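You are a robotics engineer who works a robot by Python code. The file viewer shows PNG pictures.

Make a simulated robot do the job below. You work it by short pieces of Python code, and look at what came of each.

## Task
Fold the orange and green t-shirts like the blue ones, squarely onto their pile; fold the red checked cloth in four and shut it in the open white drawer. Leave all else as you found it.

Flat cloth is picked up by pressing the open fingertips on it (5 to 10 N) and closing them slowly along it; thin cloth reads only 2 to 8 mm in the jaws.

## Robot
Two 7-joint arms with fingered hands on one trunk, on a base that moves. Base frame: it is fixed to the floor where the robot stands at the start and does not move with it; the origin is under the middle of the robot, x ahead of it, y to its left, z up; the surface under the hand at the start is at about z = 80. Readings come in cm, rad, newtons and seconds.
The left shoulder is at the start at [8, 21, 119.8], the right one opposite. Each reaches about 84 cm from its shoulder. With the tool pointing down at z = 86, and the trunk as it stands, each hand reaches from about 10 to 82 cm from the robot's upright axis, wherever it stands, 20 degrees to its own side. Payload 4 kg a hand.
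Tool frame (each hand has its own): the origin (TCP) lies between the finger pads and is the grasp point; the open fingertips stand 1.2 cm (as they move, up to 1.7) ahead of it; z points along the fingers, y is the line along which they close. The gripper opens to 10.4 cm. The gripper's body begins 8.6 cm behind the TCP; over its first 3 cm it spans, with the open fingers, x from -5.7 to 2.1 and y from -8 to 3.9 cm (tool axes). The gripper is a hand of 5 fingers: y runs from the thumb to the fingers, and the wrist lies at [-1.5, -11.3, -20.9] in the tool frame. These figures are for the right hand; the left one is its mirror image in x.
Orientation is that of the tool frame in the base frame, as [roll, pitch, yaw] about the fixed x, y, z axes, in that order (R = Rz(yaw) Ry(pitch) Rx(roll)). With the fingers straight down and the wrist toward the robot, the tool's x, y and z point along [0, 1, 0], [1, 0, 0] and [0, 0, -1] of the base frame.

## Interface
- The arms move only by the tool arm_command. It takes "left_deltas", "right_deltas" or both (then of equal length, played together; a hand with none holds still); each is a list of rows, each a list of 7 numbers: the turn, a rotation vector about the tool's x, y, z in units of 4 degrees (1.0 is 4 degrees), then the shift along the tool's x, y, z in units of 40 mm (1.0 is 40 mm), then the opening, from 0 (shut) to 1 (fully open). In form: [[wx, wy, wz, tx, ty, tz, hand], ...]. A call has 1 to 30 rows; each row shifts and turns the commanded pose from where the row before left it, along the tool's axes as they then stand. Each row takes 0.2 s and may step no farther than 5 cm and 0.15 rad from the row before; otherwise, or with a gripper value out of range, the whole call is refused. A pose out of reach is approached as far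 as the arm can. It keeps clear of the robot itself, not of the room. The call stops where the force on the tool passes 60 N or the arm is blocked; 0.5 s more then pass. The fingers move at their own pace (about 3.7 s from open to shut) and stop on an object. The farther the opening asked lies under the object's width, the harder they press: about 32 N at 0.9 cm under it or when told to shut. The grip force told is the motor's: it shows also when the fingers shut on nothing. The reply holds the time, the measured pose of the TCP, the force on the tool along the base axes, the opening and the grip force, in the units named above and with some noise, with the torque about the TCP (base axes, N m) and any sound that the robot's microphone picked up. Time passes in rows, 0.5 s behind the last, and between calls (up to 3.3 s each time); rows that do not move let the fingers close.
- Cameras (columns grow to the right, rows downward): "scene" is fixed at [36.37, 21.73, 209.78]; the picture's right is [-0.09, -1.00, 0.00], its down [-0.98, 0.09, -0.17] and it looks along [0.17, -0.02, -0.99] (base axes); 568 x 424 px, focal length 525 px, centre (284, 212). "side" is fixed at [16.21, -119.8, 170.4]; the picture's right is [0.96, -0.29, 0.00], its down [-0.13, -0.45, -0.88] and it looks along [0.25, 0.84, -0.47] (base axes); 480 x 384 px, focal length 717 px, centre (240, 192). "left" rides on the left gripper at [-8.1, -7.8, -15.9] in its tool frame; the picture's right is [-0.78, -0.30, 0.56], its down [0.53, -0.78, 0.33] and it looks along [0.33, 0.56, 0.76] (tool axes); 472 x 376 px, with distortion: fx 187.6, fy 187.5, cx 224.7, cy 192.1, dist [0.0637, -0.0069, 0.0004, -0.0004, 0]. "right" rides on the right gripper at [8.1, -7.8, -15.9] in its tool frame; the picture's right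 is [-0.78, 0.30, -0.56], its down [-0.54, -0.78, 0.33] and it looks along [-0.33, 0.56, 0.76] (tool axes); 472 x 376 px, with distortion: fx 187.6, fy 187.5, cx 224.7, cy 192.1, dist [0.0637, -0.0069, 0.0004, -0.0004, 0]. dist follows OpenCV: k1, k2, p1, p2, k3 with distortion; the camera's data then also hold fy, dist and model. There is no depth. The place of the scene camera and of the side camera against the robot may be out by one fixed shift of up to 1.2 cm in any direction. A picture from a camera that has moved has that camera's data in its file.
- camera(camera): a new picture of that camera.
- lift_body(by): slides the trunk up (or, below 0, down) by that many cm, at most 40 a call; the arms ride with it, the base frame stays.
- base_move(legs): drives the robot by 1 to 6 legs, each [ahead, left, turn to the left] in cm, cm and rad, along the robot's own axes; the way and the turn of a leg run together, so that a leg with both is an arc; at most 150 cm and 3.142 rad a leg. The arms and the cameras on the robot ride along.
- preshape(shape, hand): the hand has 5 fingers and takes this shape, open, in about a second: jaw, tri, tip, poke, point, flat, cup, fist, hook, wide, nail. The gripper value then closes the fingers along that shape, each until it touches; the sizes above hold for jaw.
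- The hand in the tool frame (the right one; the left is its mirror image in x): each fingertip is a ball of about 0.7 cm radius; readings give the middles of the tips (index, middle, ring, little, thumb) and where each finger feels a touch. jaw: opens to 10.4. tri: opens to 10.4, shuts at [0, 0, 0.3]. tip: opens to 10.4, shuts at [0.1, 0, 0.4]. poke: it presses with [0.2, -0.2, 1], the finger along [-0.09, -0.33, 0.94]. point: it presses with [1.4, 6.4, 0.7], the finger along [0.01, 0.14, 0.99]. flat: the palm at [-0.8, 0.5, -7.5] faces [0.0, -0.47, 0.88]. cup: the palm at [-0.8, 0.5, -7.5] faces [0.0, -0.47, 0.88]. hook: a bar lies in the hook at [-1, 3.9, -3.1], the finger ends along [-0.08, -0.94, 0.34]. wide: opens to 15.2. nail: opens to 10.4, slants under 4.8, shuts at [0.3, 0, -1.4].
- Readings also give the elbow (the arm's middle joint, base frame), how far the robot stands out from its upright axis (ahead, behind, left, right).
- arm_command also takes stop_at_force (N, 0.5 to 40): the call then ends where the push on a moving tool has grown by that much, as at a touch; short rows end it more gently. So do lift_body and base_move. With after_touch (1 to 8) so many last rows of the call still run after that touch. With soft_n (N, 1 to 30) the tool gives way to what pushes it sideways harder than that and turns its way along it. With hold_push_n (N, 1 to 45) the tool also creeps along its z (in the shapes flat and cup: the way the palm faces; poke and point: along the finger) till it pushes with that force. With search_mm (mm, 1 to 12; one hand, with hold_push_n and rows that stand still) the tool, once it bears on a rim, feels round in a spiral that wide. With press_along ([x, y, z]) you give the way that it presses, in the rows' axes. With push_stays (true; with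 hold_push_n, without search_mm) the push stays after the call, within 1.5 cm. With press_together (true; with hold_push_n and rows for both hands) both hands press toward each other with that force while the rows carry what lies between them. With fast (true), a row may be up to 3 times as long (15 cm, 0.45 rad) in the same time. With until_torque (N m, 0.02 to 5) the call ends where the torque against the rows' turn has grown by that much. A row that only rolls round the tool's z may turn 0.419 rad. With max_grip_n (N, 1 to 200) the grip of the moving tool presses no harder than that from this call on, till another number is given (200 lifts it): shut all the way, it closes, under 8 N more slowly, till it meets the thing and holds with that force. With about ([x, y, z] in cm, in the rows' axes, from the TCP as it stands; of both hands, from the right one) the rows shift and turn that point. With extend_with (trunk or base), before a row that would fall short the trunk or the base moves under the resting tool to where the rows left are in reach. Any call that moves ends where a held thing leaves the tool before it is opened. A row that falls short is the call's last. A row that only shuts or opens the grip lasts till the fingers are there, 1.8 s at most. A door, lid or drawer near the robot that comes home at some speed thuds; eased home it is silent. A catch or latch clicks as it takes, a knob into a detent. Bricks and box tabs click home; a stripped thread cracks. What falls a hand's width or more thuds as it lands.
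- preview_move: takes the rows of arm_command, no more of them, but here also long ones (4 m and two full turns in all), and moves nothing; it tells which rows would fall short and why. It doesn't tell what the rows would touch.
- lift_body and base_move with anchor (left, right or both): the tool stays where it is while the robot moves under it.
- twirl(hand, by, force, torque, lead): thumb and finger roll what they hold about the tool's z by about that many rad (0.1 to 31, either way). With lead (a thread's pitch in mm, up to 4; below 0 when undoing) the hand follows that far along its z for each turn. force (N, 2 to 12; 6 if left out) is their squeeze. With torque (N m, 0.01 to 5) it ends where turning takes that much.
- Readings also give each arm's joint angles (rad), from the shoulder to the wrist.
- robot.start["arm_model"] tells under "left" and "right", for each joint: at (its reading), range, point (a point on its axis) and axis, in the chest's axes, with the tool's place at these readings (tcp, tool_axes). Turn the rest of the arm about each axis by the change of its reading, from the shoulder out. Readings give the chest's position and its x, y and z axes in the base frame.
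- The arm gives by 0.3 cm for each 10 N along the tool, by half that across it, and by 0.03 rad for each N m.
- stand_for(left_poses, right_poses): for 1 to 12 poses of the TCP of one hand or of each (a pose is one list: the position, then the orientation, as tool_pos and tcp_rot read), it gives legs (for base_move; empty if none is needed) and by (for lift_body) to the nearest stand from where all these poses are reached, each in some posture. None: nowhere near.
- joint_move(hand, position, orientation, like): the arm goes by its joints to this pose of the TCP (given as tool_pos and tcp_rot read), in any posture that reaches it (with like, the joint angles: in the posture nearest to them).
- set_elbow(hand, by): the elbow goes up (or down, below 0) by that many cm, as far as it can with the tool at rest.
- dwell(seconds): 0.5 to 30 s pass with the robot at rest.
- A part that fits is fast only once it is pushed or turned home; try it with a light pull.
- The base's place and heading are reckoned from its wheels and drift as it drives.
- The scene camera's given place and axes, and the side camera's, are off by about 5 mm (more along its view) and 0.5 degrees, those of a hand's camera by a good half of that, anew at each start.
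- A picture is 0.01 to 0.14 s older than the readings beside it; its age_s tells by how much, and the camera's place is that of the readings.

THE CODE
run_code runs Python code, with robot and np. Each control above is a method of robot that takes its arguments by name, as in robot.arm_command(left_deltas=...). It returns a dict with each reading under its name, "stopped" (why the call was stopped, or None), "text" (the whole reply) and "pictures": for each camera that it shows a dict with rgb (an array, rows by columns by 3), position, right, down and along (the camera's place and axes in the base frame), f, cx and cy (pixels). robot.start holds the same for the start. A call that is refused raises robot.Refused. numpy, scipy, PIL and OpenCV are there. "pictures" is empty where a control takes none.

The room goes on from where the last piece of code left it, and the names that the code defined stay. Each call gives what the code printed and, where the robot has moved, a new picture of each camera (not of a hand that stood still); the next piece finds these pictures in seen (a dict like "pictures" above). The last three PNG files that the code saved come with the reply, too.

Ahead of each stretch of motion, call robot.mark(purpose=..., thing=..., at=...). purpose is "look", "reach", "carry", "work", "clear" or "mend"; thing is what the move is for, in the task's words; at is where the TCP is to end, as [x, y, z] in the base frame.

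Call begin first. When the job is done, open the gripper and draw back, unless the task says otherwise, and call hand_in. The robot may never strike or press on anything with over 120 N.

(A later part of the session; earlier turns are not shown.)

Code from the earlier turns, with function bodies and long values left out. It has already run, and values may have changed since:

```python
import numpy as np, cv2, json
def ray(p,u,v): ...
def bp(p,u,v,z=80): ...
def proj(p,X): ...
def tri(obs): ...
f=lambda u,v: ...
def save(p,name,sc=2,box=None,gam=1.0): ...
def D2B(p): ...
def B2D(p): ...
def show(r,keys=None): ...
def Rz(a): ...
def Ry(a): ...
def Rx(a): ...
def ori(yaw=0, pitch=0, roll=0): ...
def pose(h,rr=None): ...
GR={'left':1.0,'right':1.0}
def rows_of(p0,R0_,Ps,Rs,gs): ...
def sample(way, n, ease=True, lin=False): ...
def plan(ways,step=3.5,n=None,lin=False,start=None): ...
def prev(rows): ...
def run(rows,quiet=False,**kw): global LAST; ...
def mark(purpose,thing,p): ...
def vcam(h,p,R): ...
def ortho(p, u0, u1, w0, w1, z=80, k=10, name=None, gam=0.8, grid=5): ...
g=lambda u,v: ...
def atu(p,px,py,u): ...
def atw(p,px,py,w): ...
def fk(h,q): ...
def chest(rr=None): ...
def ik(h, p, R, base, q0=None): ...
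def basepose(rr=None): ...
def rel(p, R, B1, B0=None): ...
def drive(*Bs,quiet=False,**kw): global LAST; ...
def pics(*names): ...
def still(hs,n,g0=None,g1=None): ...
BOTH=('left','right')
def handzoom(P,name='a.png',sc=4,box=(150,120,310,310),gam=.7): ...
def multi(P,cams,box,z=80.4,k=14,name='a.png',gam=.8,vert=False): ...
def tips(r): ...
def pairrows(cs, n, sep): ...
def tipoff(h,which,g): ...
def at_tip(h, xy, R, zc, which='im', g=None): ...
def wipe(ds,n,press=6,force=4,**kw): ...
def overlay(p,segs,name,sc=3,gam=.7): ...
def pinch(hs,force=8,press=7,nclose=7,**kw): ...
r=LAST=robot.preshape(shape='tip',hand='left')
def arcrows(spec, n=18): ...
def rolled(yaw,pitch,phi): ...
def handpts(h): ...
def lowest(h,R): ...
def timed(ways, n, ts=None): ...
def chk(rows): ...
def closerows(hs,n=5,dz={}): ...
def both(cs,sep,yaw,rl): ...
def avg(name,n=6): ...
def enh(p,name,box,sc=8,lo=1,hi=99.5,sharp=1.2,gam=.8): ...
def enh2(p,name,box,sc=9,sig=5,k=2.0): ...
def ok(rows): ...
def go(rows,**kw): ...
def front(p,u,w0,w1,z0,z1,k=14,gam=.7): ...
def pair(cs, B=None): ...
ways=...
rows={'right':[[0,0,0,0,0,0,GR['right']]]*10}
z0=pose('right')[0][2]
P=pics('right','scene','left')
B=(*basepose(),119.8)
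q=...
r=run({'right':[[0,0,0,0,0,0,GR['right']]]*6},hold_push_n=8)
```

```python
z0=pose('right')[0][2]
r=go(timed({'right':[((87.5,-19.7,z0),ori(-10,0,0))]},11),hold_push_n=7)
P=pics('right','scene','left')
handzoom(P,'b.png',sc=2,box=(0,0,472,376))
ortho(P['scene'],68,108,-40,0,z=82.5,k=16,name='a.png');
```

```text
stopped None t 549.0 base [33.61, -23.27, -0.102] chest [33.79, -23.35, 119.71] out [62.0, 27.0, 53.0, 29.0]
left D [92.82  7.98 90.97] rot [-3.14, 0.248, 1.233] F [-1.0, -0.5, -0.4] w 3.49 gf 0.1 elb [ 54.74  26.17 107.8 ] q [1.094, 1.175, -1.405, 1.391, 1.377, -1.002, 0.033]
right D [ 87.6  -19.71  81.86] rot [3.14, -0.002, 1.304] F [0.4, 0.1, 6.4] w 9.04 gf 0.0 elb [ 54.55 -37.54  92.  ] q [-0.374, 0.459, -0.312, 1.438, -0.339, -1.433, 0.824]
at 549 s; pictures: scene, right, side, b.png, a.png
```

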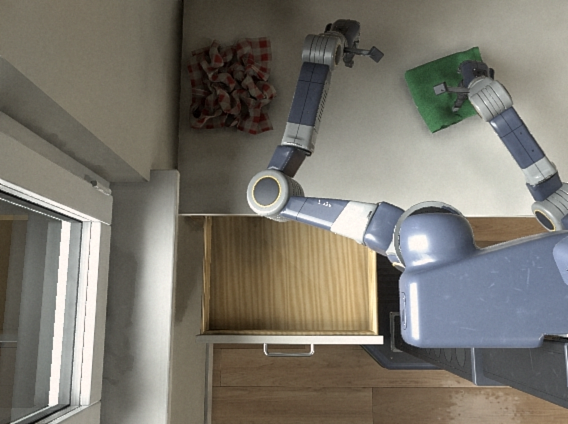

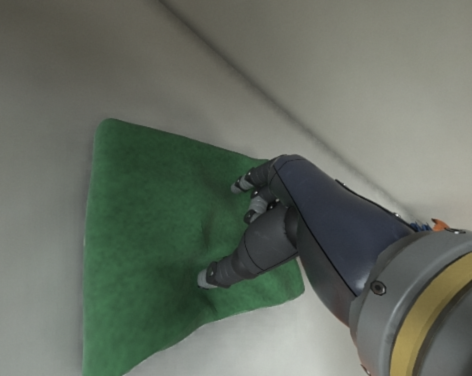

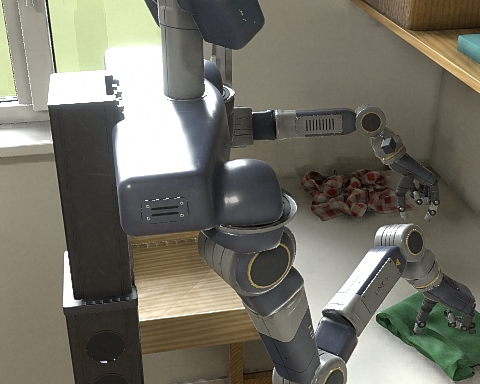

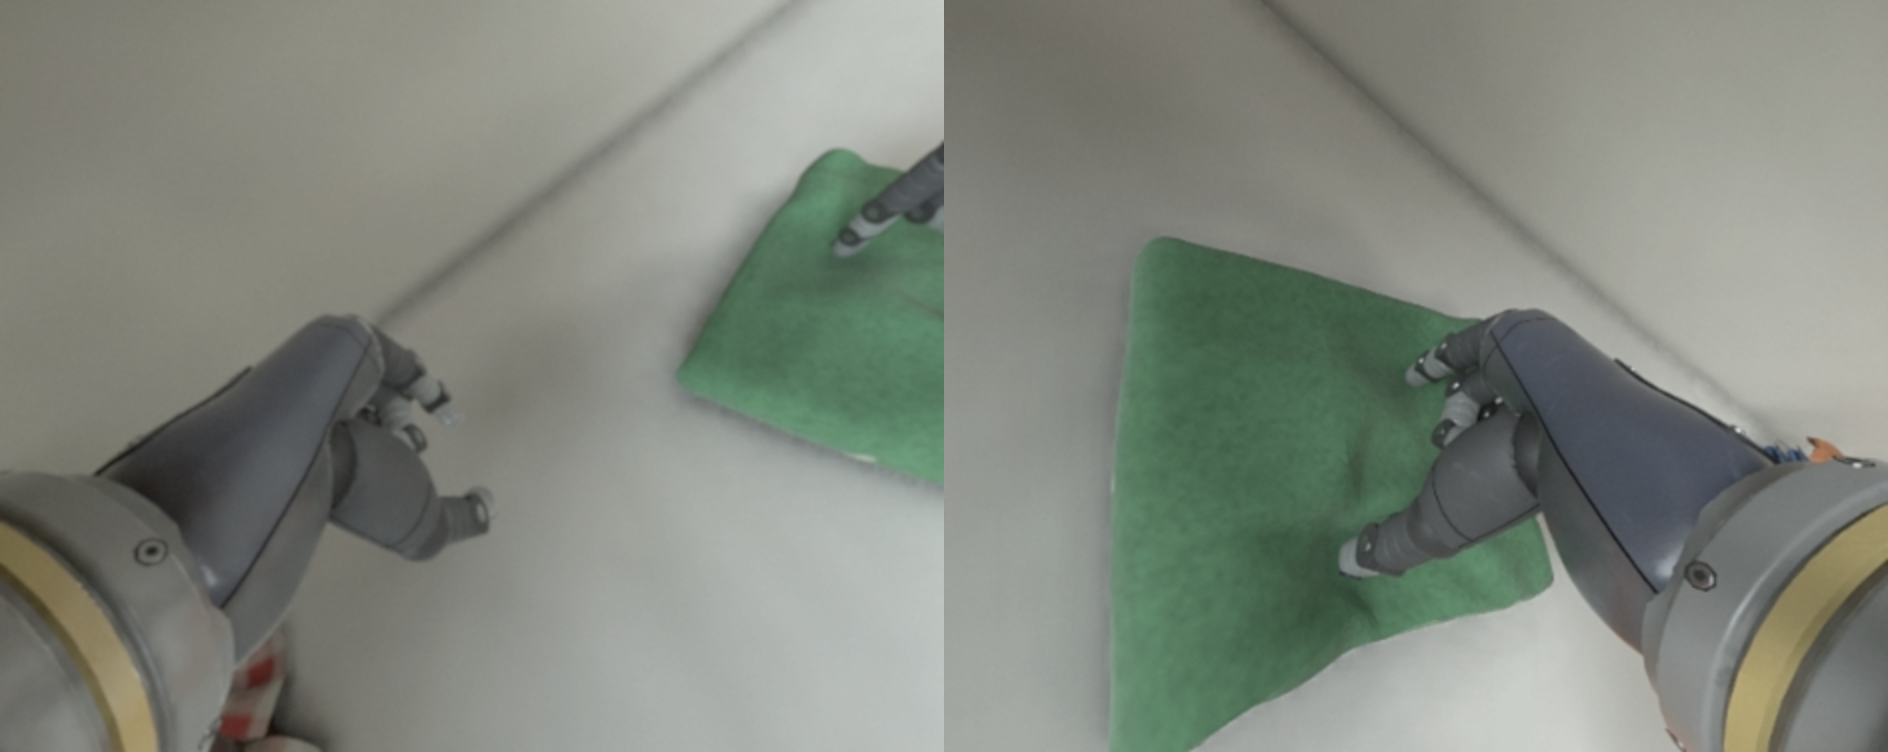

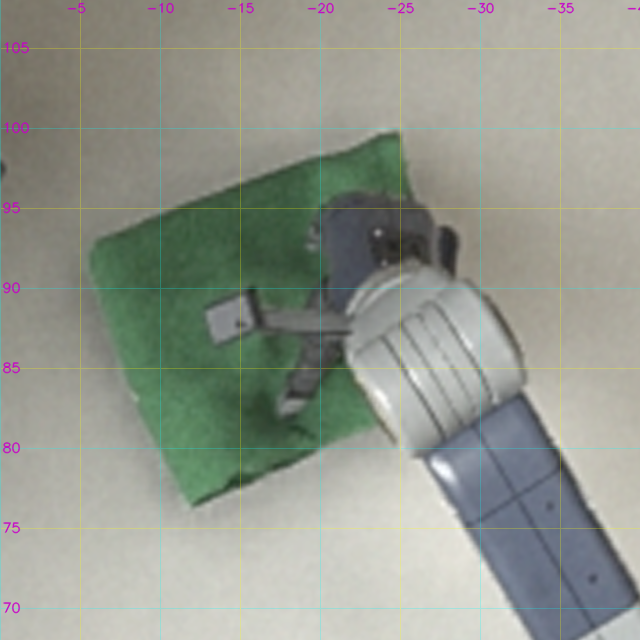

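```python
z0=pose('right')[0][2]
for end in (-120,-110,-100,-90):
    rows=timed({'right':[((86,-20.5,z0),ori((end-10)/2,0,0)),((84.5,-21,z0),ori(end,0,0))]},22)
    if ok(rows): break
print(end)
r=run(rows,hold_push_n=7)
P=pics('right','scene','left')
handzoom(P,'b.png',sc=2,box=(0,0,472,376))
ortho(P['scene'],68,108,-40,0,z=82.5,k=16,name='a.png');
```

```text
-120
stopped None t 554.0 base [33.61, -23.27, -0.102] chest [33.84, -23.28, 119.7] out [62.0, 27.0, 54.0, 30.0]
left D [92.83  8.   90.96] rot [-3.14, 0.248, 1.233] F [-1.0, -0.5, -0.3] w 3.49 gf 0.1 elb [ 54.74  26.17 107.8 ] q [1.094, 1.175, -1.407, 1.393, 1.375, -1.002, 0.037]
right D [ 84.44 -20.89  81.84] rot [-3.136, -0.005, -0.618] F [-0.2, 1.2, 5.8] w 9.07 gf 0.1 elb [ 61.36 -23.73 102.9 ] q [-0.74, 1.037, 0.513, 0.531, -0.808, -2.039, 2.499]
at 554 s; pictures: scene, right, side, b.png, a.png
```

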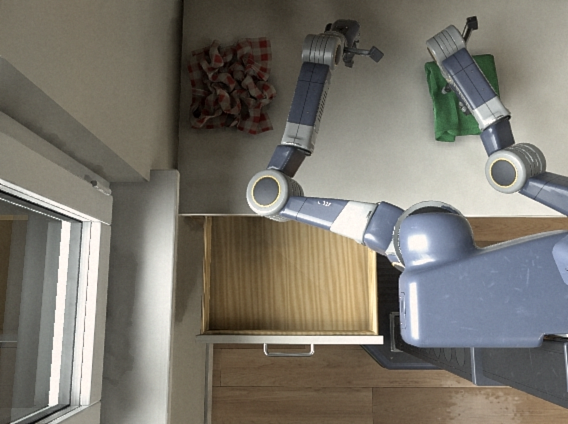

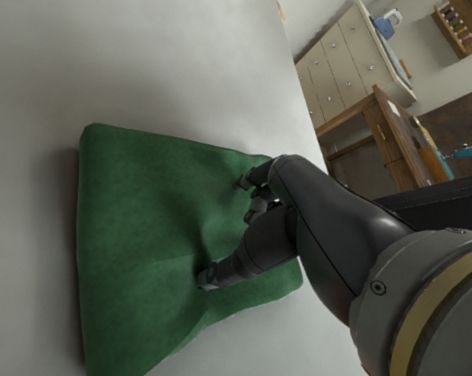

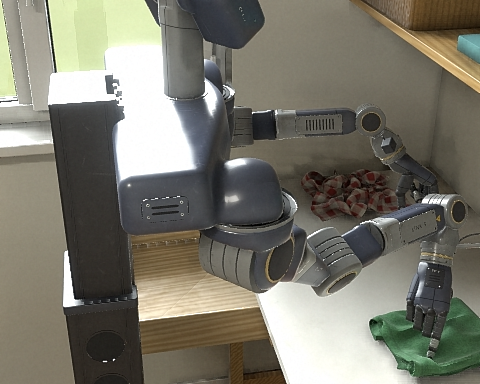

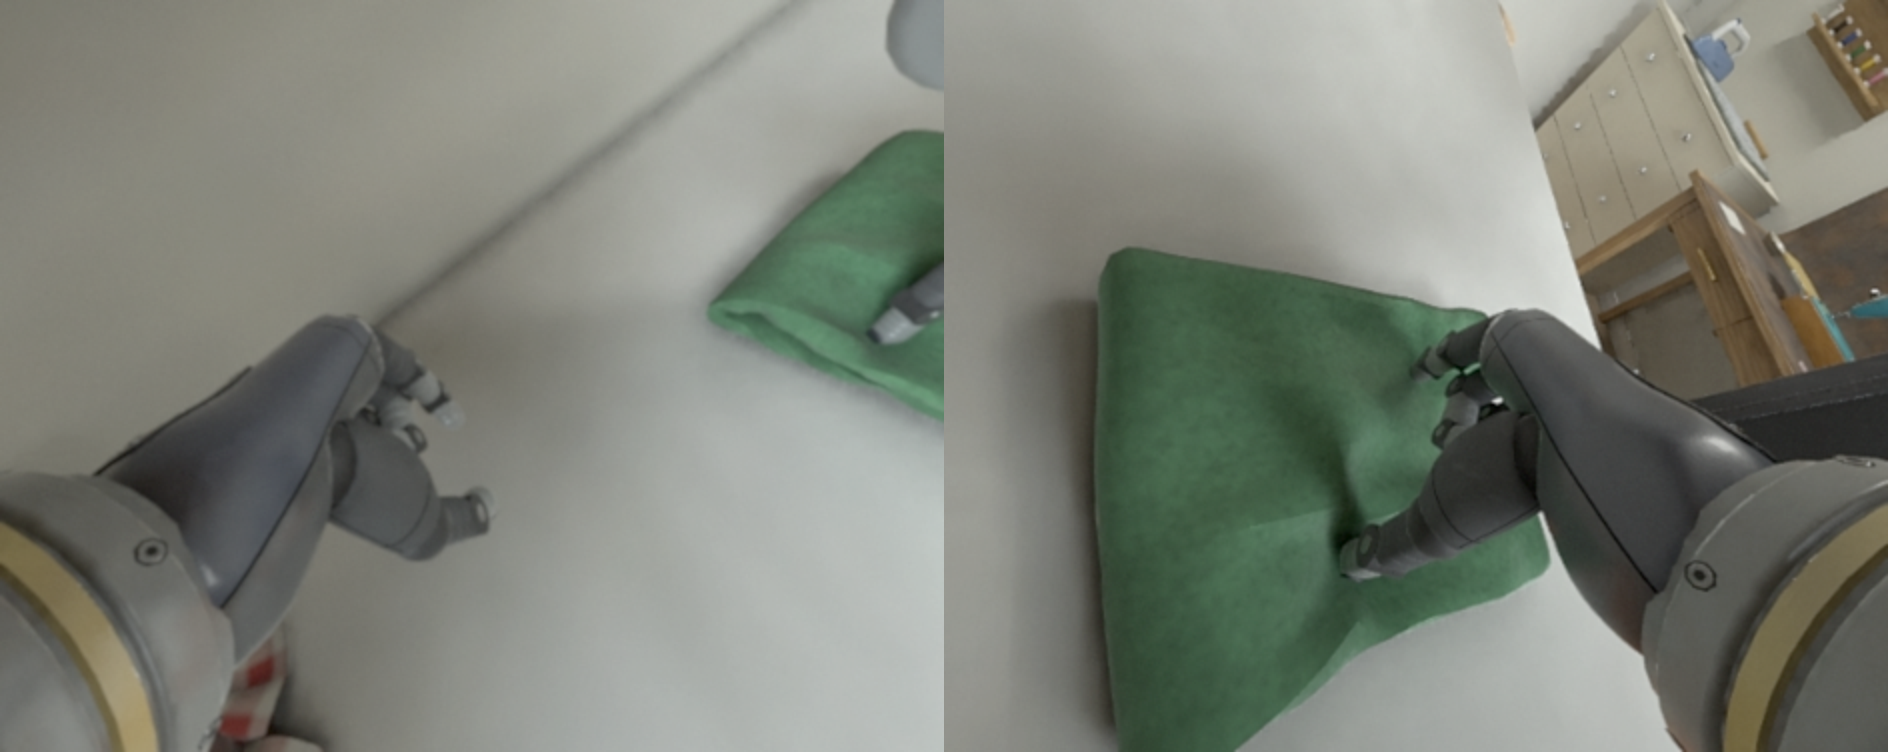

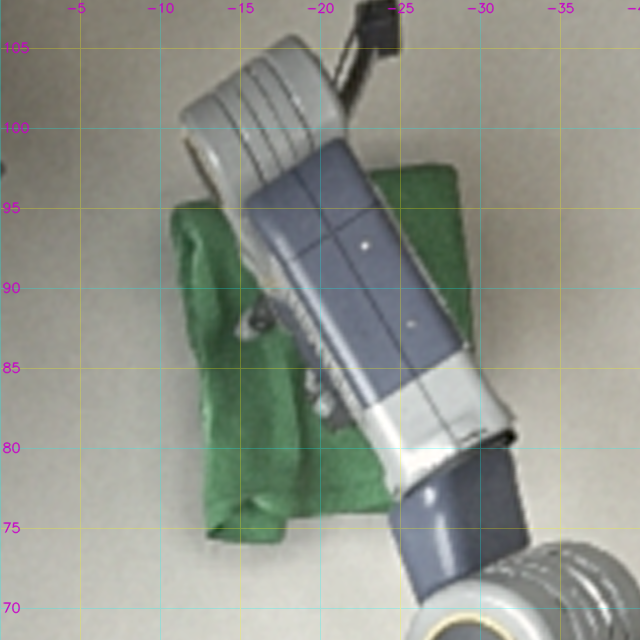

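```python
mark('reach','green t-shirt',(95.2,-26.2,87))
ways={'right':[((85,-21.2,86),ori(-112,0,0),.88),((88,-24,88.5),ori(-60,-2,3),.6),((93,-27,88.5),ori(-5,-5,12),.4),((95.2,-26.3,86.5),ori(16,-6,15),.34)],
      'left':[((93,8,91),ori(-14,0,-14),.34),((93,6,91),ori(-12,-1,-14),.34),((93.3,-5,89.5),ori(-6,-4,-15),.34),((93.5,-13.4,86.5),ori(-2,-6,-15),.34)]}
rows=timed(ways,26,ts=[.18,.5,.8,1])
r=go(rows)
S=avg('scene');P={h:avg(h,3) for h in BOTH};P['scene']=S
handzoom(P,'b.png',sc=2,box=(0,0,472,376))
multi(P,['scene','left','right'],(68,104,-36,-4),z=82,k=18,name='a.png')
```

```text
stopped None t 560.2 base [33.61, -23.27, -0.102] chest [33.95, -23.43, 119.72] out [66.0, 27.0, 45.0, 30.0]
left D [ 93.57 -13.42  86.48] rot [-3.039, 0.255, 1.466] F [-1.7, 1.1, -0.5] w 3.49 gf 0.2 elb [ 65.55  17.26 107.  ] q [0.576, 1.138, -1.515, 1.424, 0.85, -1.026, 0.986]
right D [ 95.22 -26.54  86.15] rot [-3.031, -0.26, 1.72] F [-1.3, 0.5, 0.6] w 3.64 gf 0.0 elb [ 60.17 -29.17  97.7 ] q [-0.562, 0.796, 0.768, 1.246, -0.105, -1.431, -0.339]
at 560 s; pictures: scene, right, left, side, b.png, a.png
```

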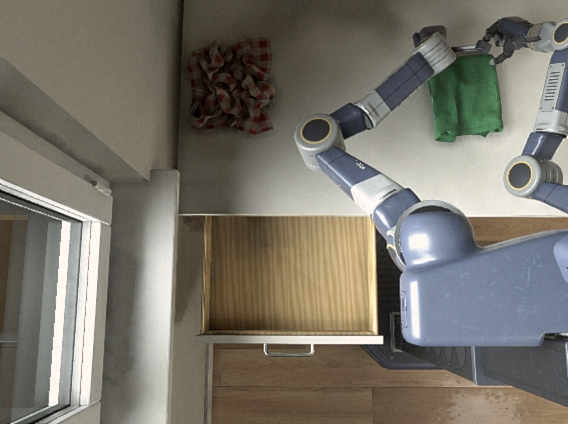

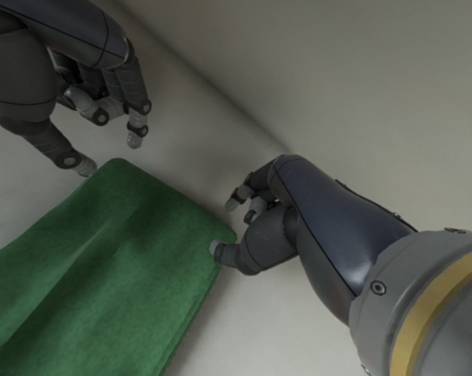

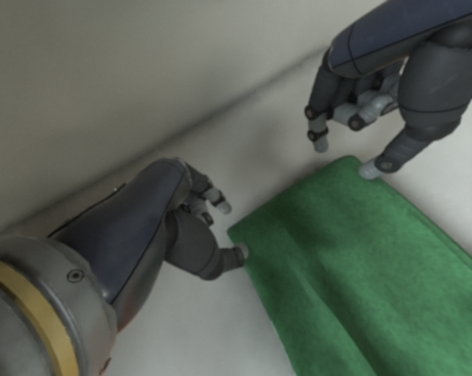

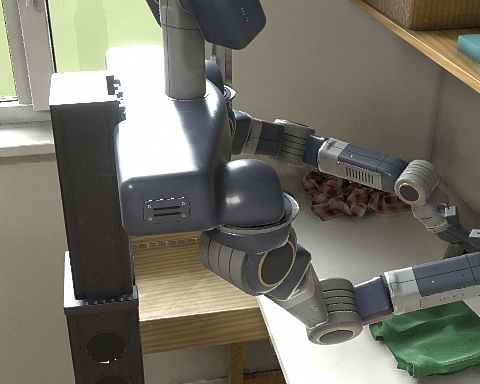

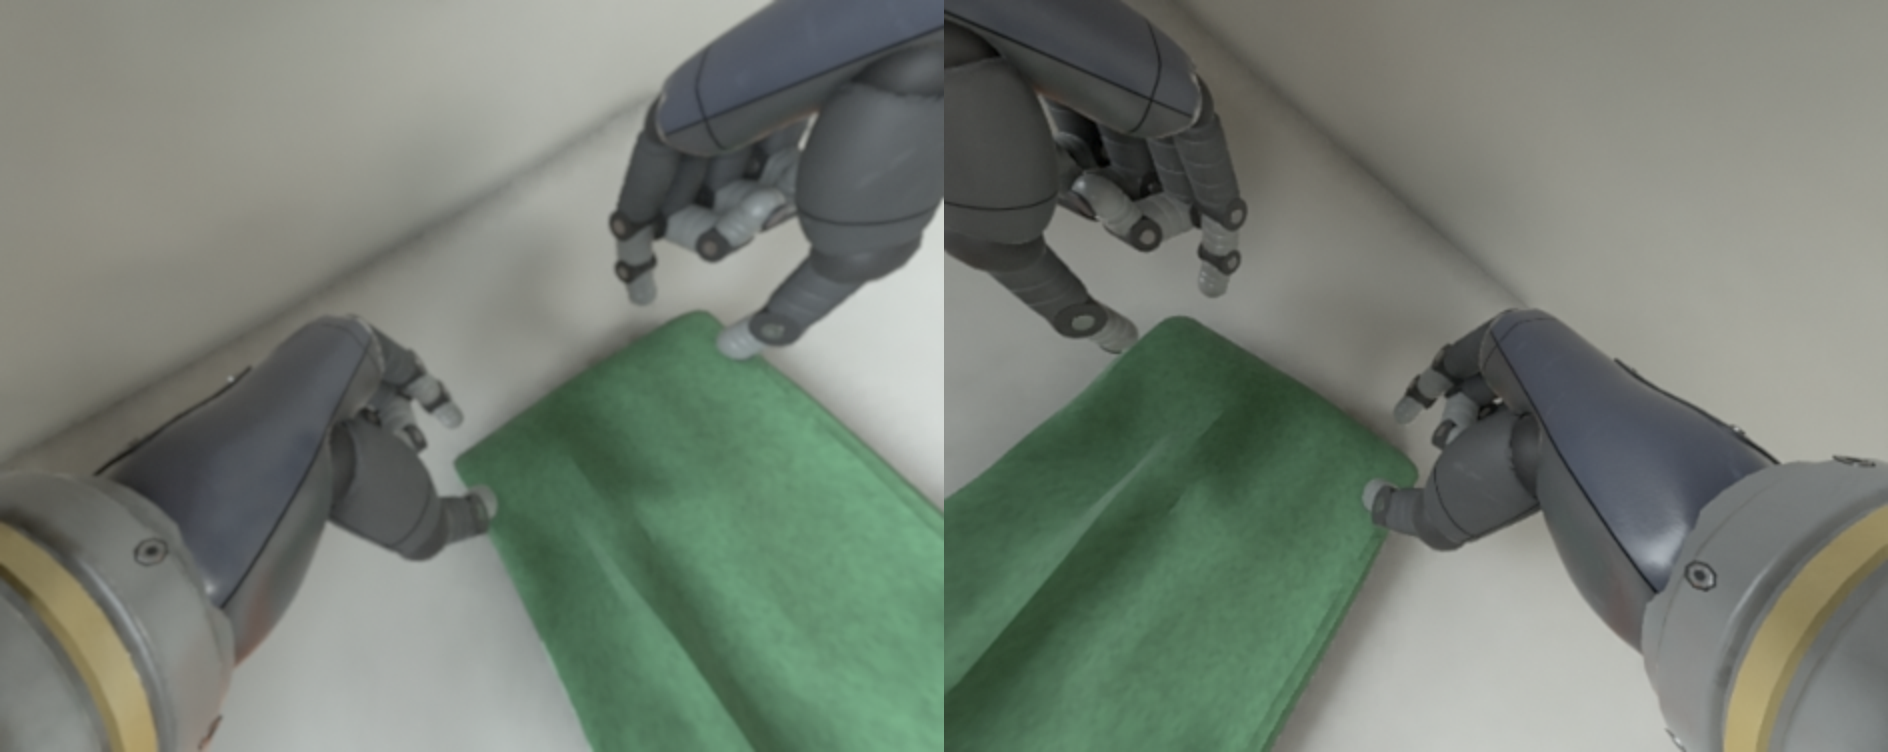

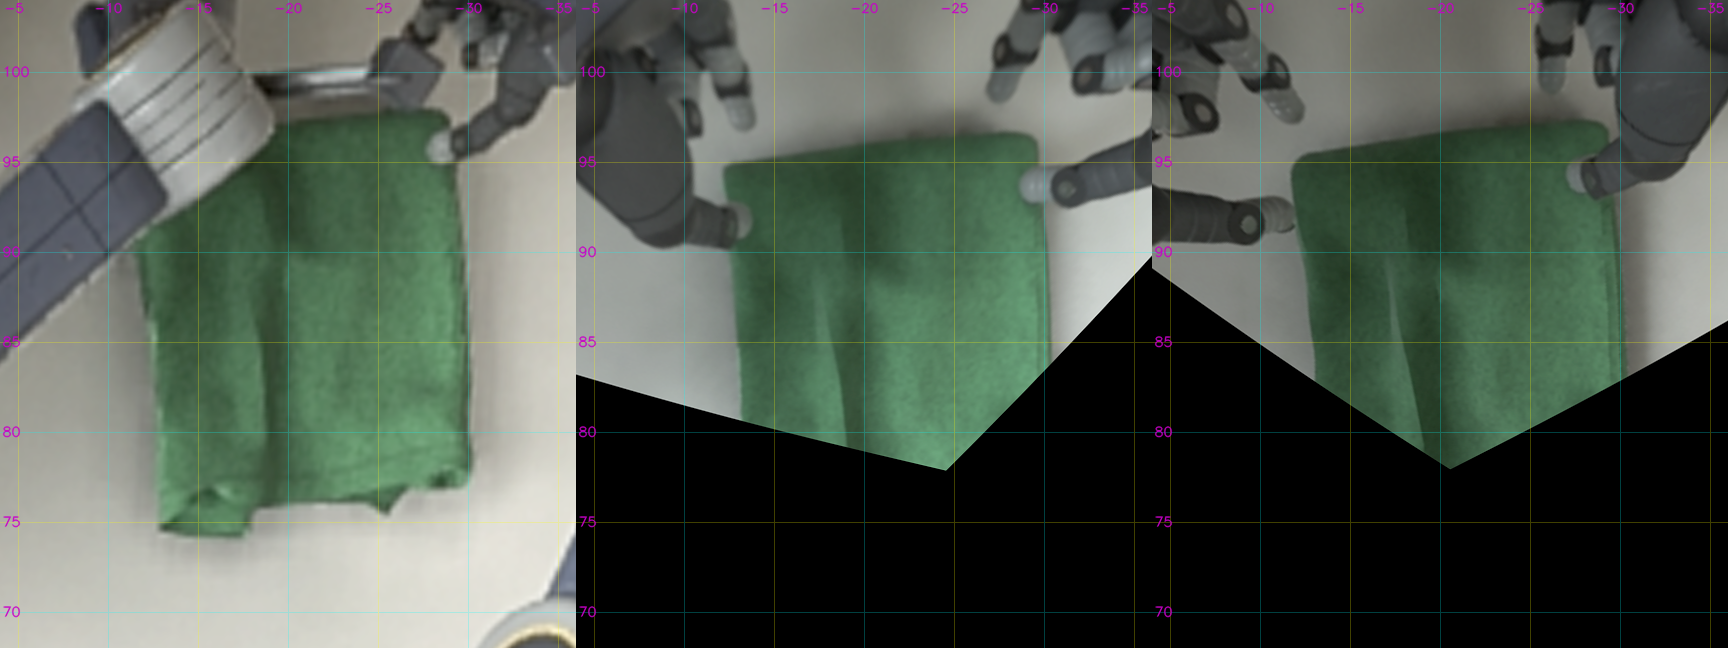

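```python
mark('reach','green t-shirt',(94.3,-14.4,81.4))
rows=timed({'left':[((94.6,-13.7,84.8),ori(-2,-6,-15),.34),((94.5,-14.1,82.6),ori(-2,-6,-15),.34)],'right':[((96.2,-28,84.8),ori(16,-6,15),.34),((96.1,-27.6,82.6),ori(16,-6,15),.34)]},6)
go(rows,quiet=True)
r=pinch(BOTH,force=7,press=6,nclose=7)
P=pics('left','right');handzoom(P,'b.png',sc=3,box=(110,100,400,330))
```

```text
stopped None t 565.6 base [33.61, -23.27, -0.102] chest [33.72, -23.42, 119.72] out [66.0, 27.0, 43.0, 30.0]
left D [ 94.28 -14.56  81.54] rot [-3.029, 0.267, 1.466] F [-3.1, 0.2, 7.0] w 1.42 gf 10.2 elb [ 65.44  15.24 104.7 ] q [0.513, 1.047, -1.525, 1.283, 0.805, -0.92, 0.949]
right D [ 95.74 -27.2   81.32] rot [-3.03, -0.262, 1.727] F [-1.1, 0.1, 8.5] w 1.59 gf 10.0 elb [ 59.78 -30.31  96.8 ] q [-0.52, 0.752, 0.775, 1.124, -0.059, -1.3, -0.387]
['left_fingertips: [[-0.09, 0.9, 0.23], [0.85, -0.16, -5.98], [2.51, -0.39, -6.53], [3.73, -0.59, -6.99], [-0.28, -1.16, 0.18]]', 'right_fingertips: [[0.32, 0.93, 0.31], [-0.78, -0.33, -6.01], [-2.5, -0.4, -6.51], [-3.67, -0.67, -7.09], [0.24, -1.17, 0.1]]']
at 566 s; pictures: scene, right, left, side, b.png
```

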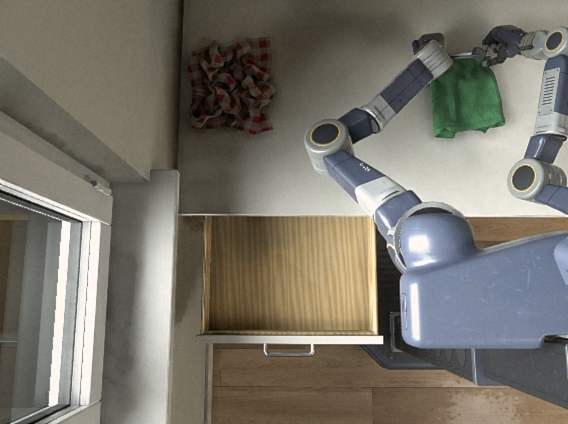

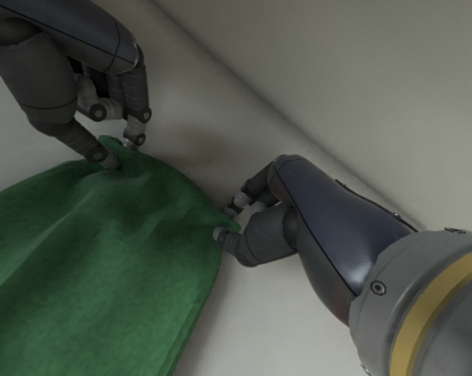

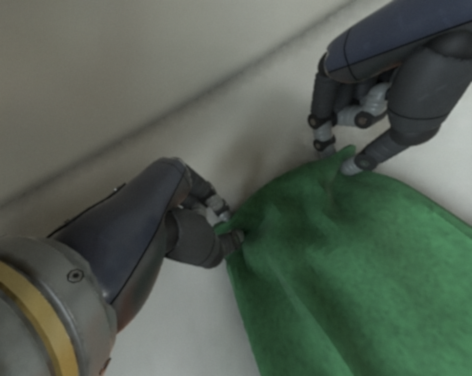

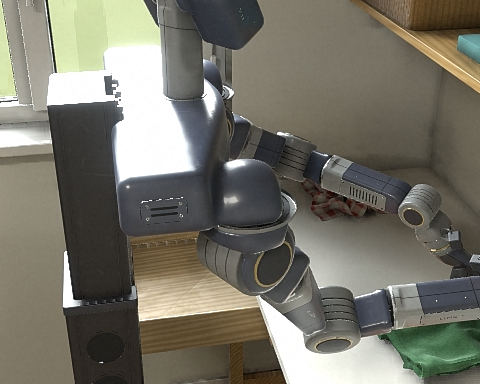

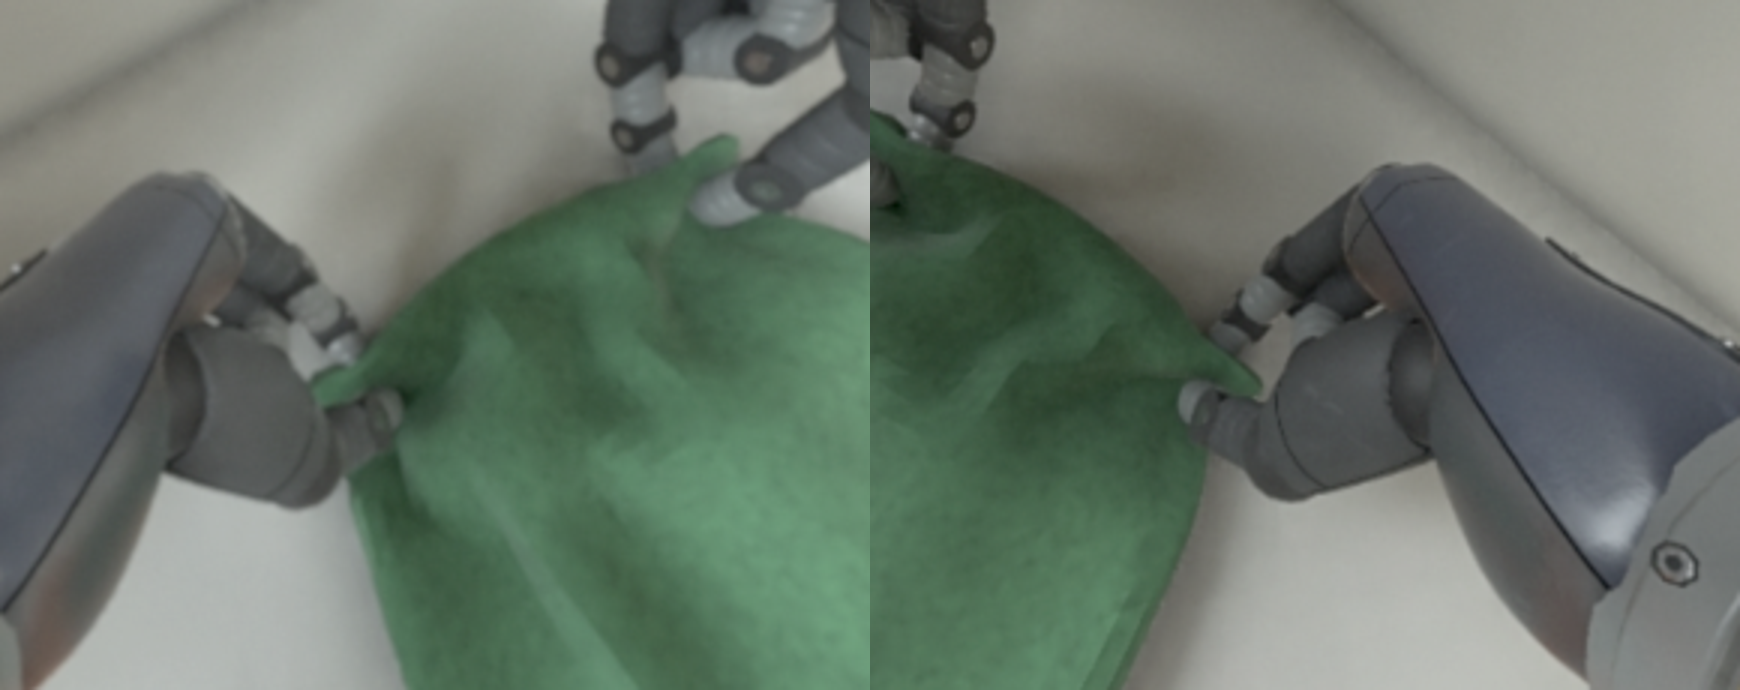

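```python
mark('carry','green t-shirt',(91,-14.3,92))
ways={'left':[((93.6,-14.4,85),ori(-4,-2,-15)),((91,-14.2,92),ori(-7,8,-15))],'right':[((94.8,-27.3,85),ori(14,-2,15)),((91.6,-27.4,92),ori(11,8,15))]}
r=go(timed(ways,10))
P=pics('left','right','side');handzoom(P,'b.png',sc=2,box=(0,0,472,376))
save(P['side'],'a.png',5,(330,230,480,384))
```

```text
stopped None t 568.5 base [33.61, -23.27, -0.102] chest [33.91, -23.42, 119.71] out [60.0, 27.0, 47.0, 30.0]
left D [ 91.03 -14.17  91.62] rot [2.995, 0.256, 1.319] F [-0.8, -0.1, 0.2] w 1.06 gf 10.2 elb [ 62.29  19.76 105.6 ] q [0.723, 1.082, -1.529, 1.73, 0.599, -1.002, 1.045]
right D [ 91.58 -27.3   91.52] rot [3.001, -0.254, 1.704] F [-1.8, -0.6, -1.9] w 1.2 gf 9.7 elb [ 54.23 -30.04  93.9 ] q [-0.719, 0.583, 0.798, 1.684, 0.035, -1.403, -0.264]
at 569 s; pictures: scene, right, left, side, b.png, a.png
```

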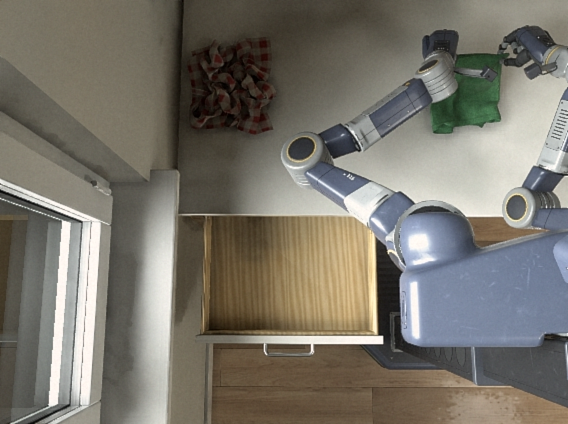

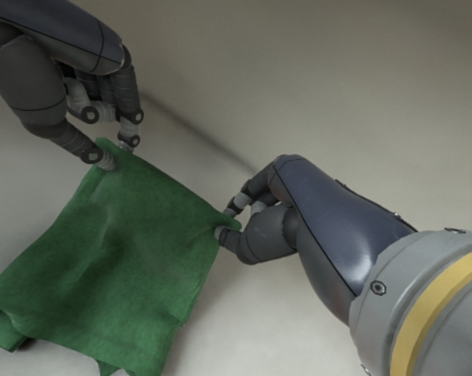

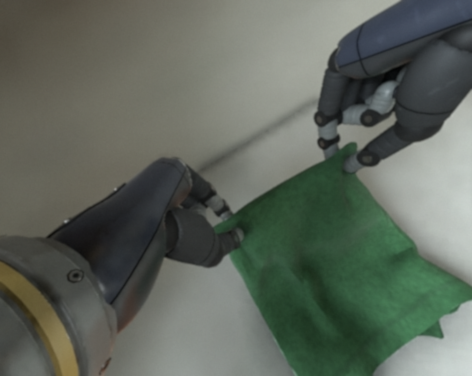

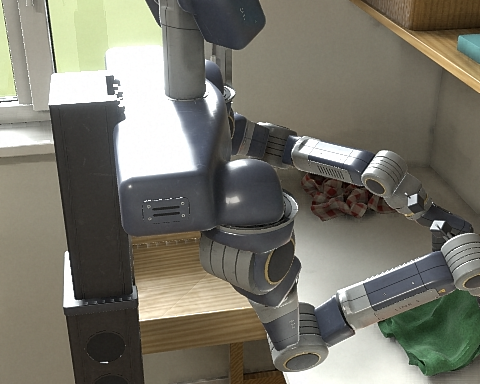

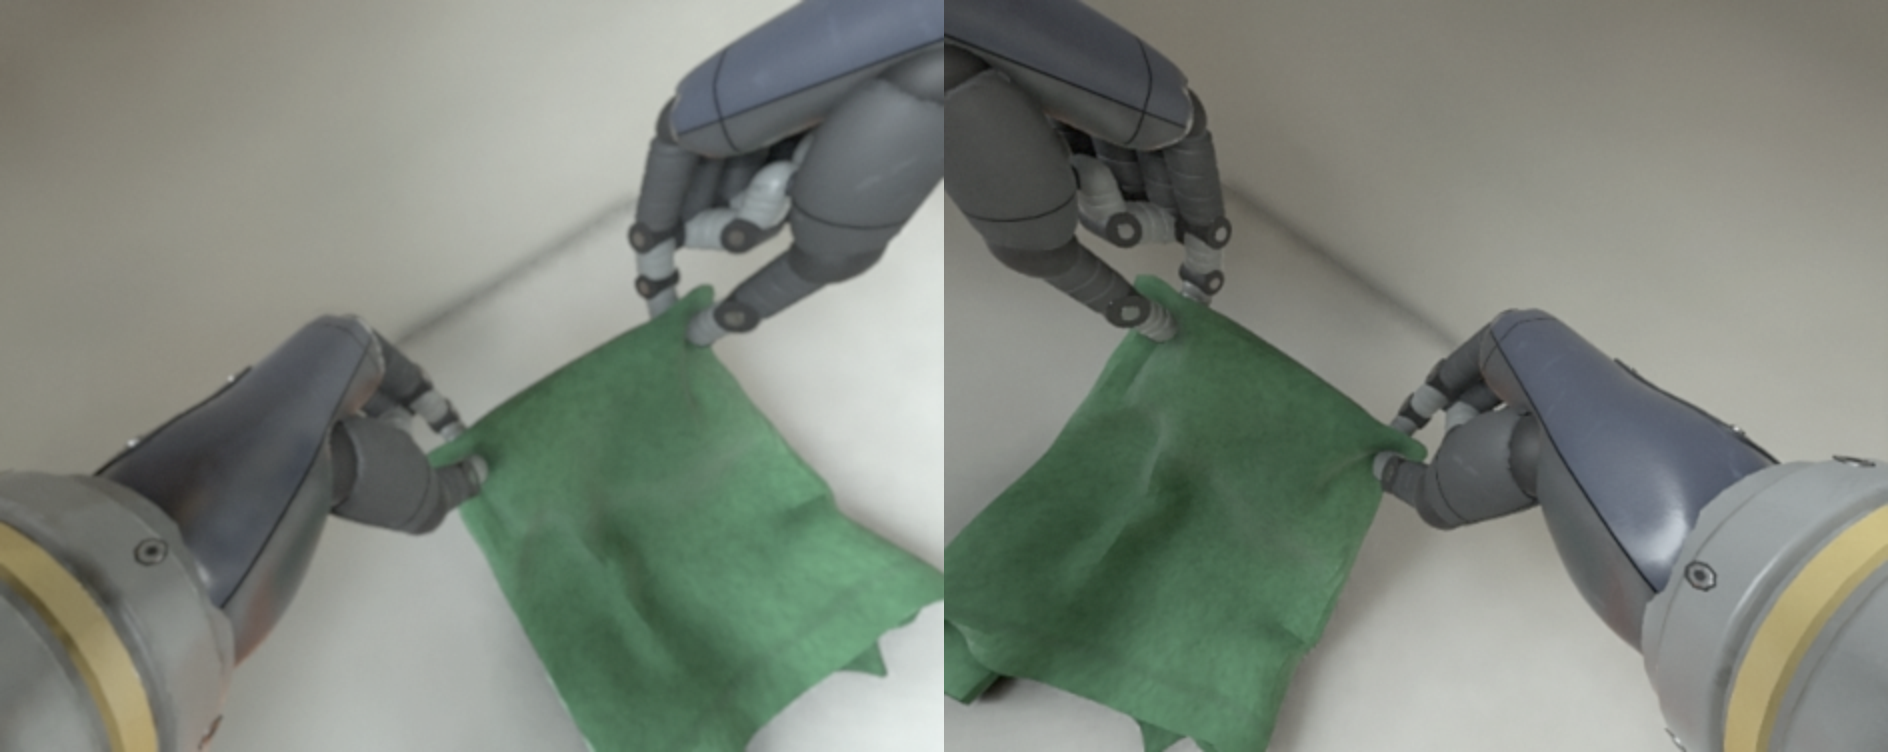

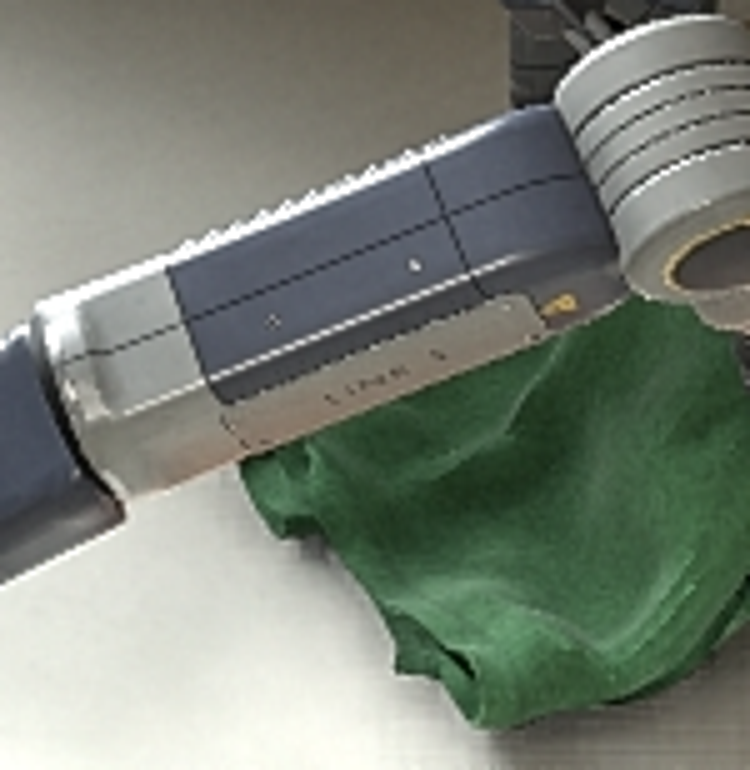

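```python
mark('carry','green t-shirt',(90,-14,110))
rows=timed(both([(89.5,-20.6,101,22),(90,-20.2,110,36)],13.1,9,15),14)
if ok(rows):
    r=run(rows)
    P=pics('left','right','side');handzoom(P,'b.png',sc=2,box=(0,0,472,376))
    save(P['side'],'a.png',4,(280,130,480,384))
```

```text
stopped None t 571.8 base [33.61, -23.27, -0.102] chest [33.87, -23.4, 119.72] out [56.0, 27.0, 50.0, 30.0]
left D [ 89.98 -13.67 110.02] rot [2.501, 0.209, 1.161] F [-1.8, -0.4, 0.3] w 1.04 gf 9.6 elb [ 61.02  22.54 108.1 ] q [0.833, 1.19, -1.342, 2.082, 0.391, -1.012, 1.112]
right D [ 89.94 -26.76 110.04] rot [2.493, -0.212, 1.79] F [-0.4, 0.2, -2.1] w 0.97 gf 9.6 elb [ 54.82 -27.87  95.2 ] q [-0.798, 0.665, 0.757, 2.08, 0.082, -1.367, -0.278]
at 572 s; pictures: scene, right, left, side, b.png, a.png
```

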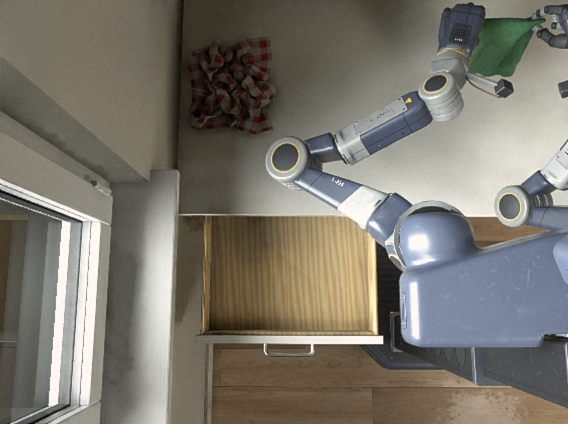

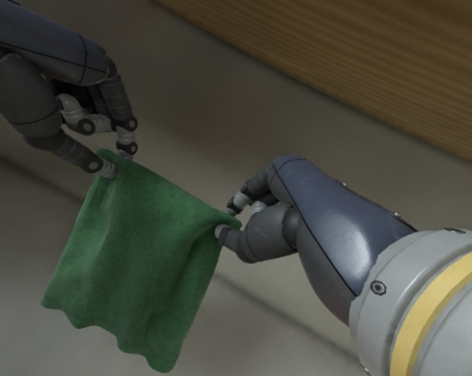

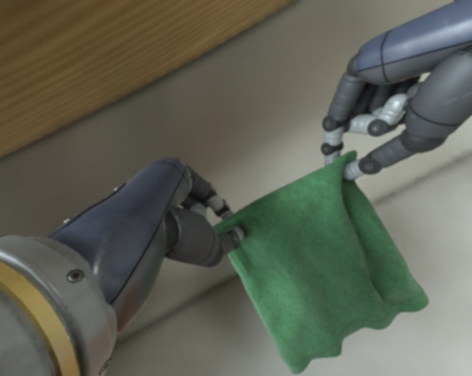

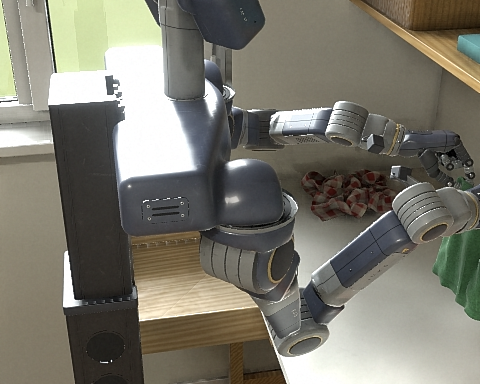

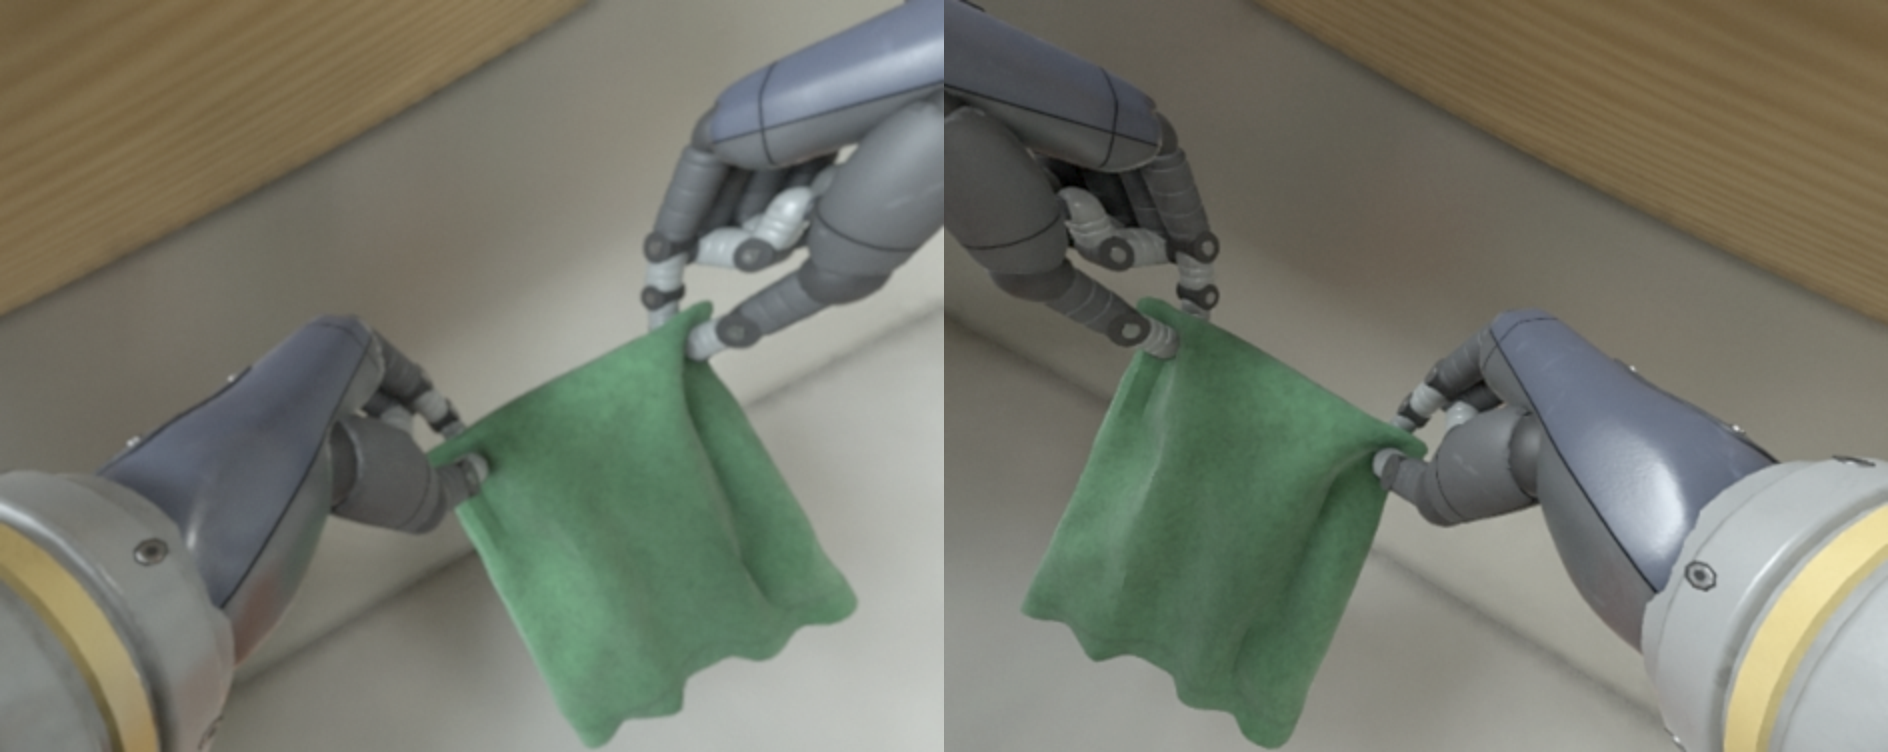

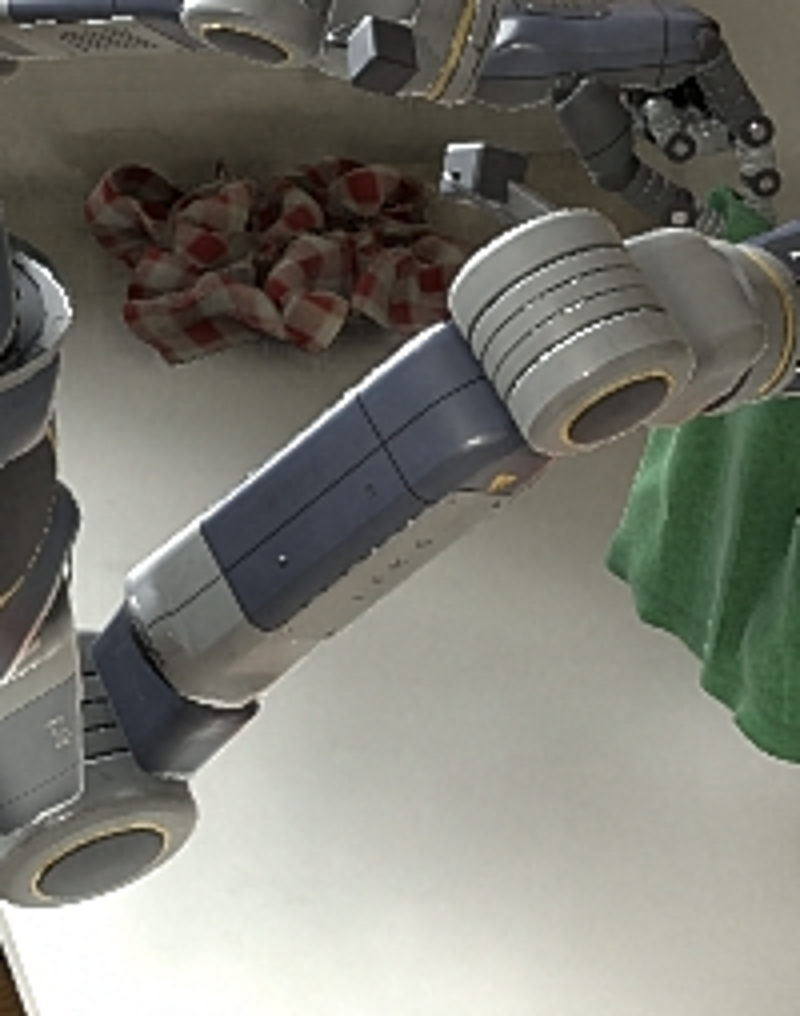

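```python
mark('carry','green t-shirt',(84,-86.5,110))
drive((29.8,-58,0),(29.8,-93,0))
P={h:avg(h,3) for h in BOTH};handzoom(P,'b.png',sc=2,box=(0,0,472,376))
multi(P,['left','right'],(82,118,-110,-76),z=87.5,k=20,name='a.png')
```

```text
stopped None t 576.7 base [21.29, -95.5, -0.095] chest [21.31, -95.4, 119.72] out [56.0, 27.0, 50.0, 30.0]
left D [ 84.37 -86.06 110.02] rot [2.5, 0.212, 1.169] F [-1.7, 0.4, 0.0] w 1.04 gf 9.9 elb [ 55.08 -50.35 108.1 ] q [0.834, 1.19, -1.34, 2.082, 0.393, -1.011, 1.11]
right D [ 84.37 -99.18 110.04] rot [2.495, -0.211, 1.799] F [-0.5, -0.6, -1.0] w 0.97 gf 10.2 elb [  49.18 -100.75   95.2 ] q [-0.798, 0.663, 0.757, 2.08, 0.082, -1.365, -0.278]
base D [ 30.35 -93.02   0.06]
at 577 s; pictures: scene, right, left, side, b.png, a.png
```

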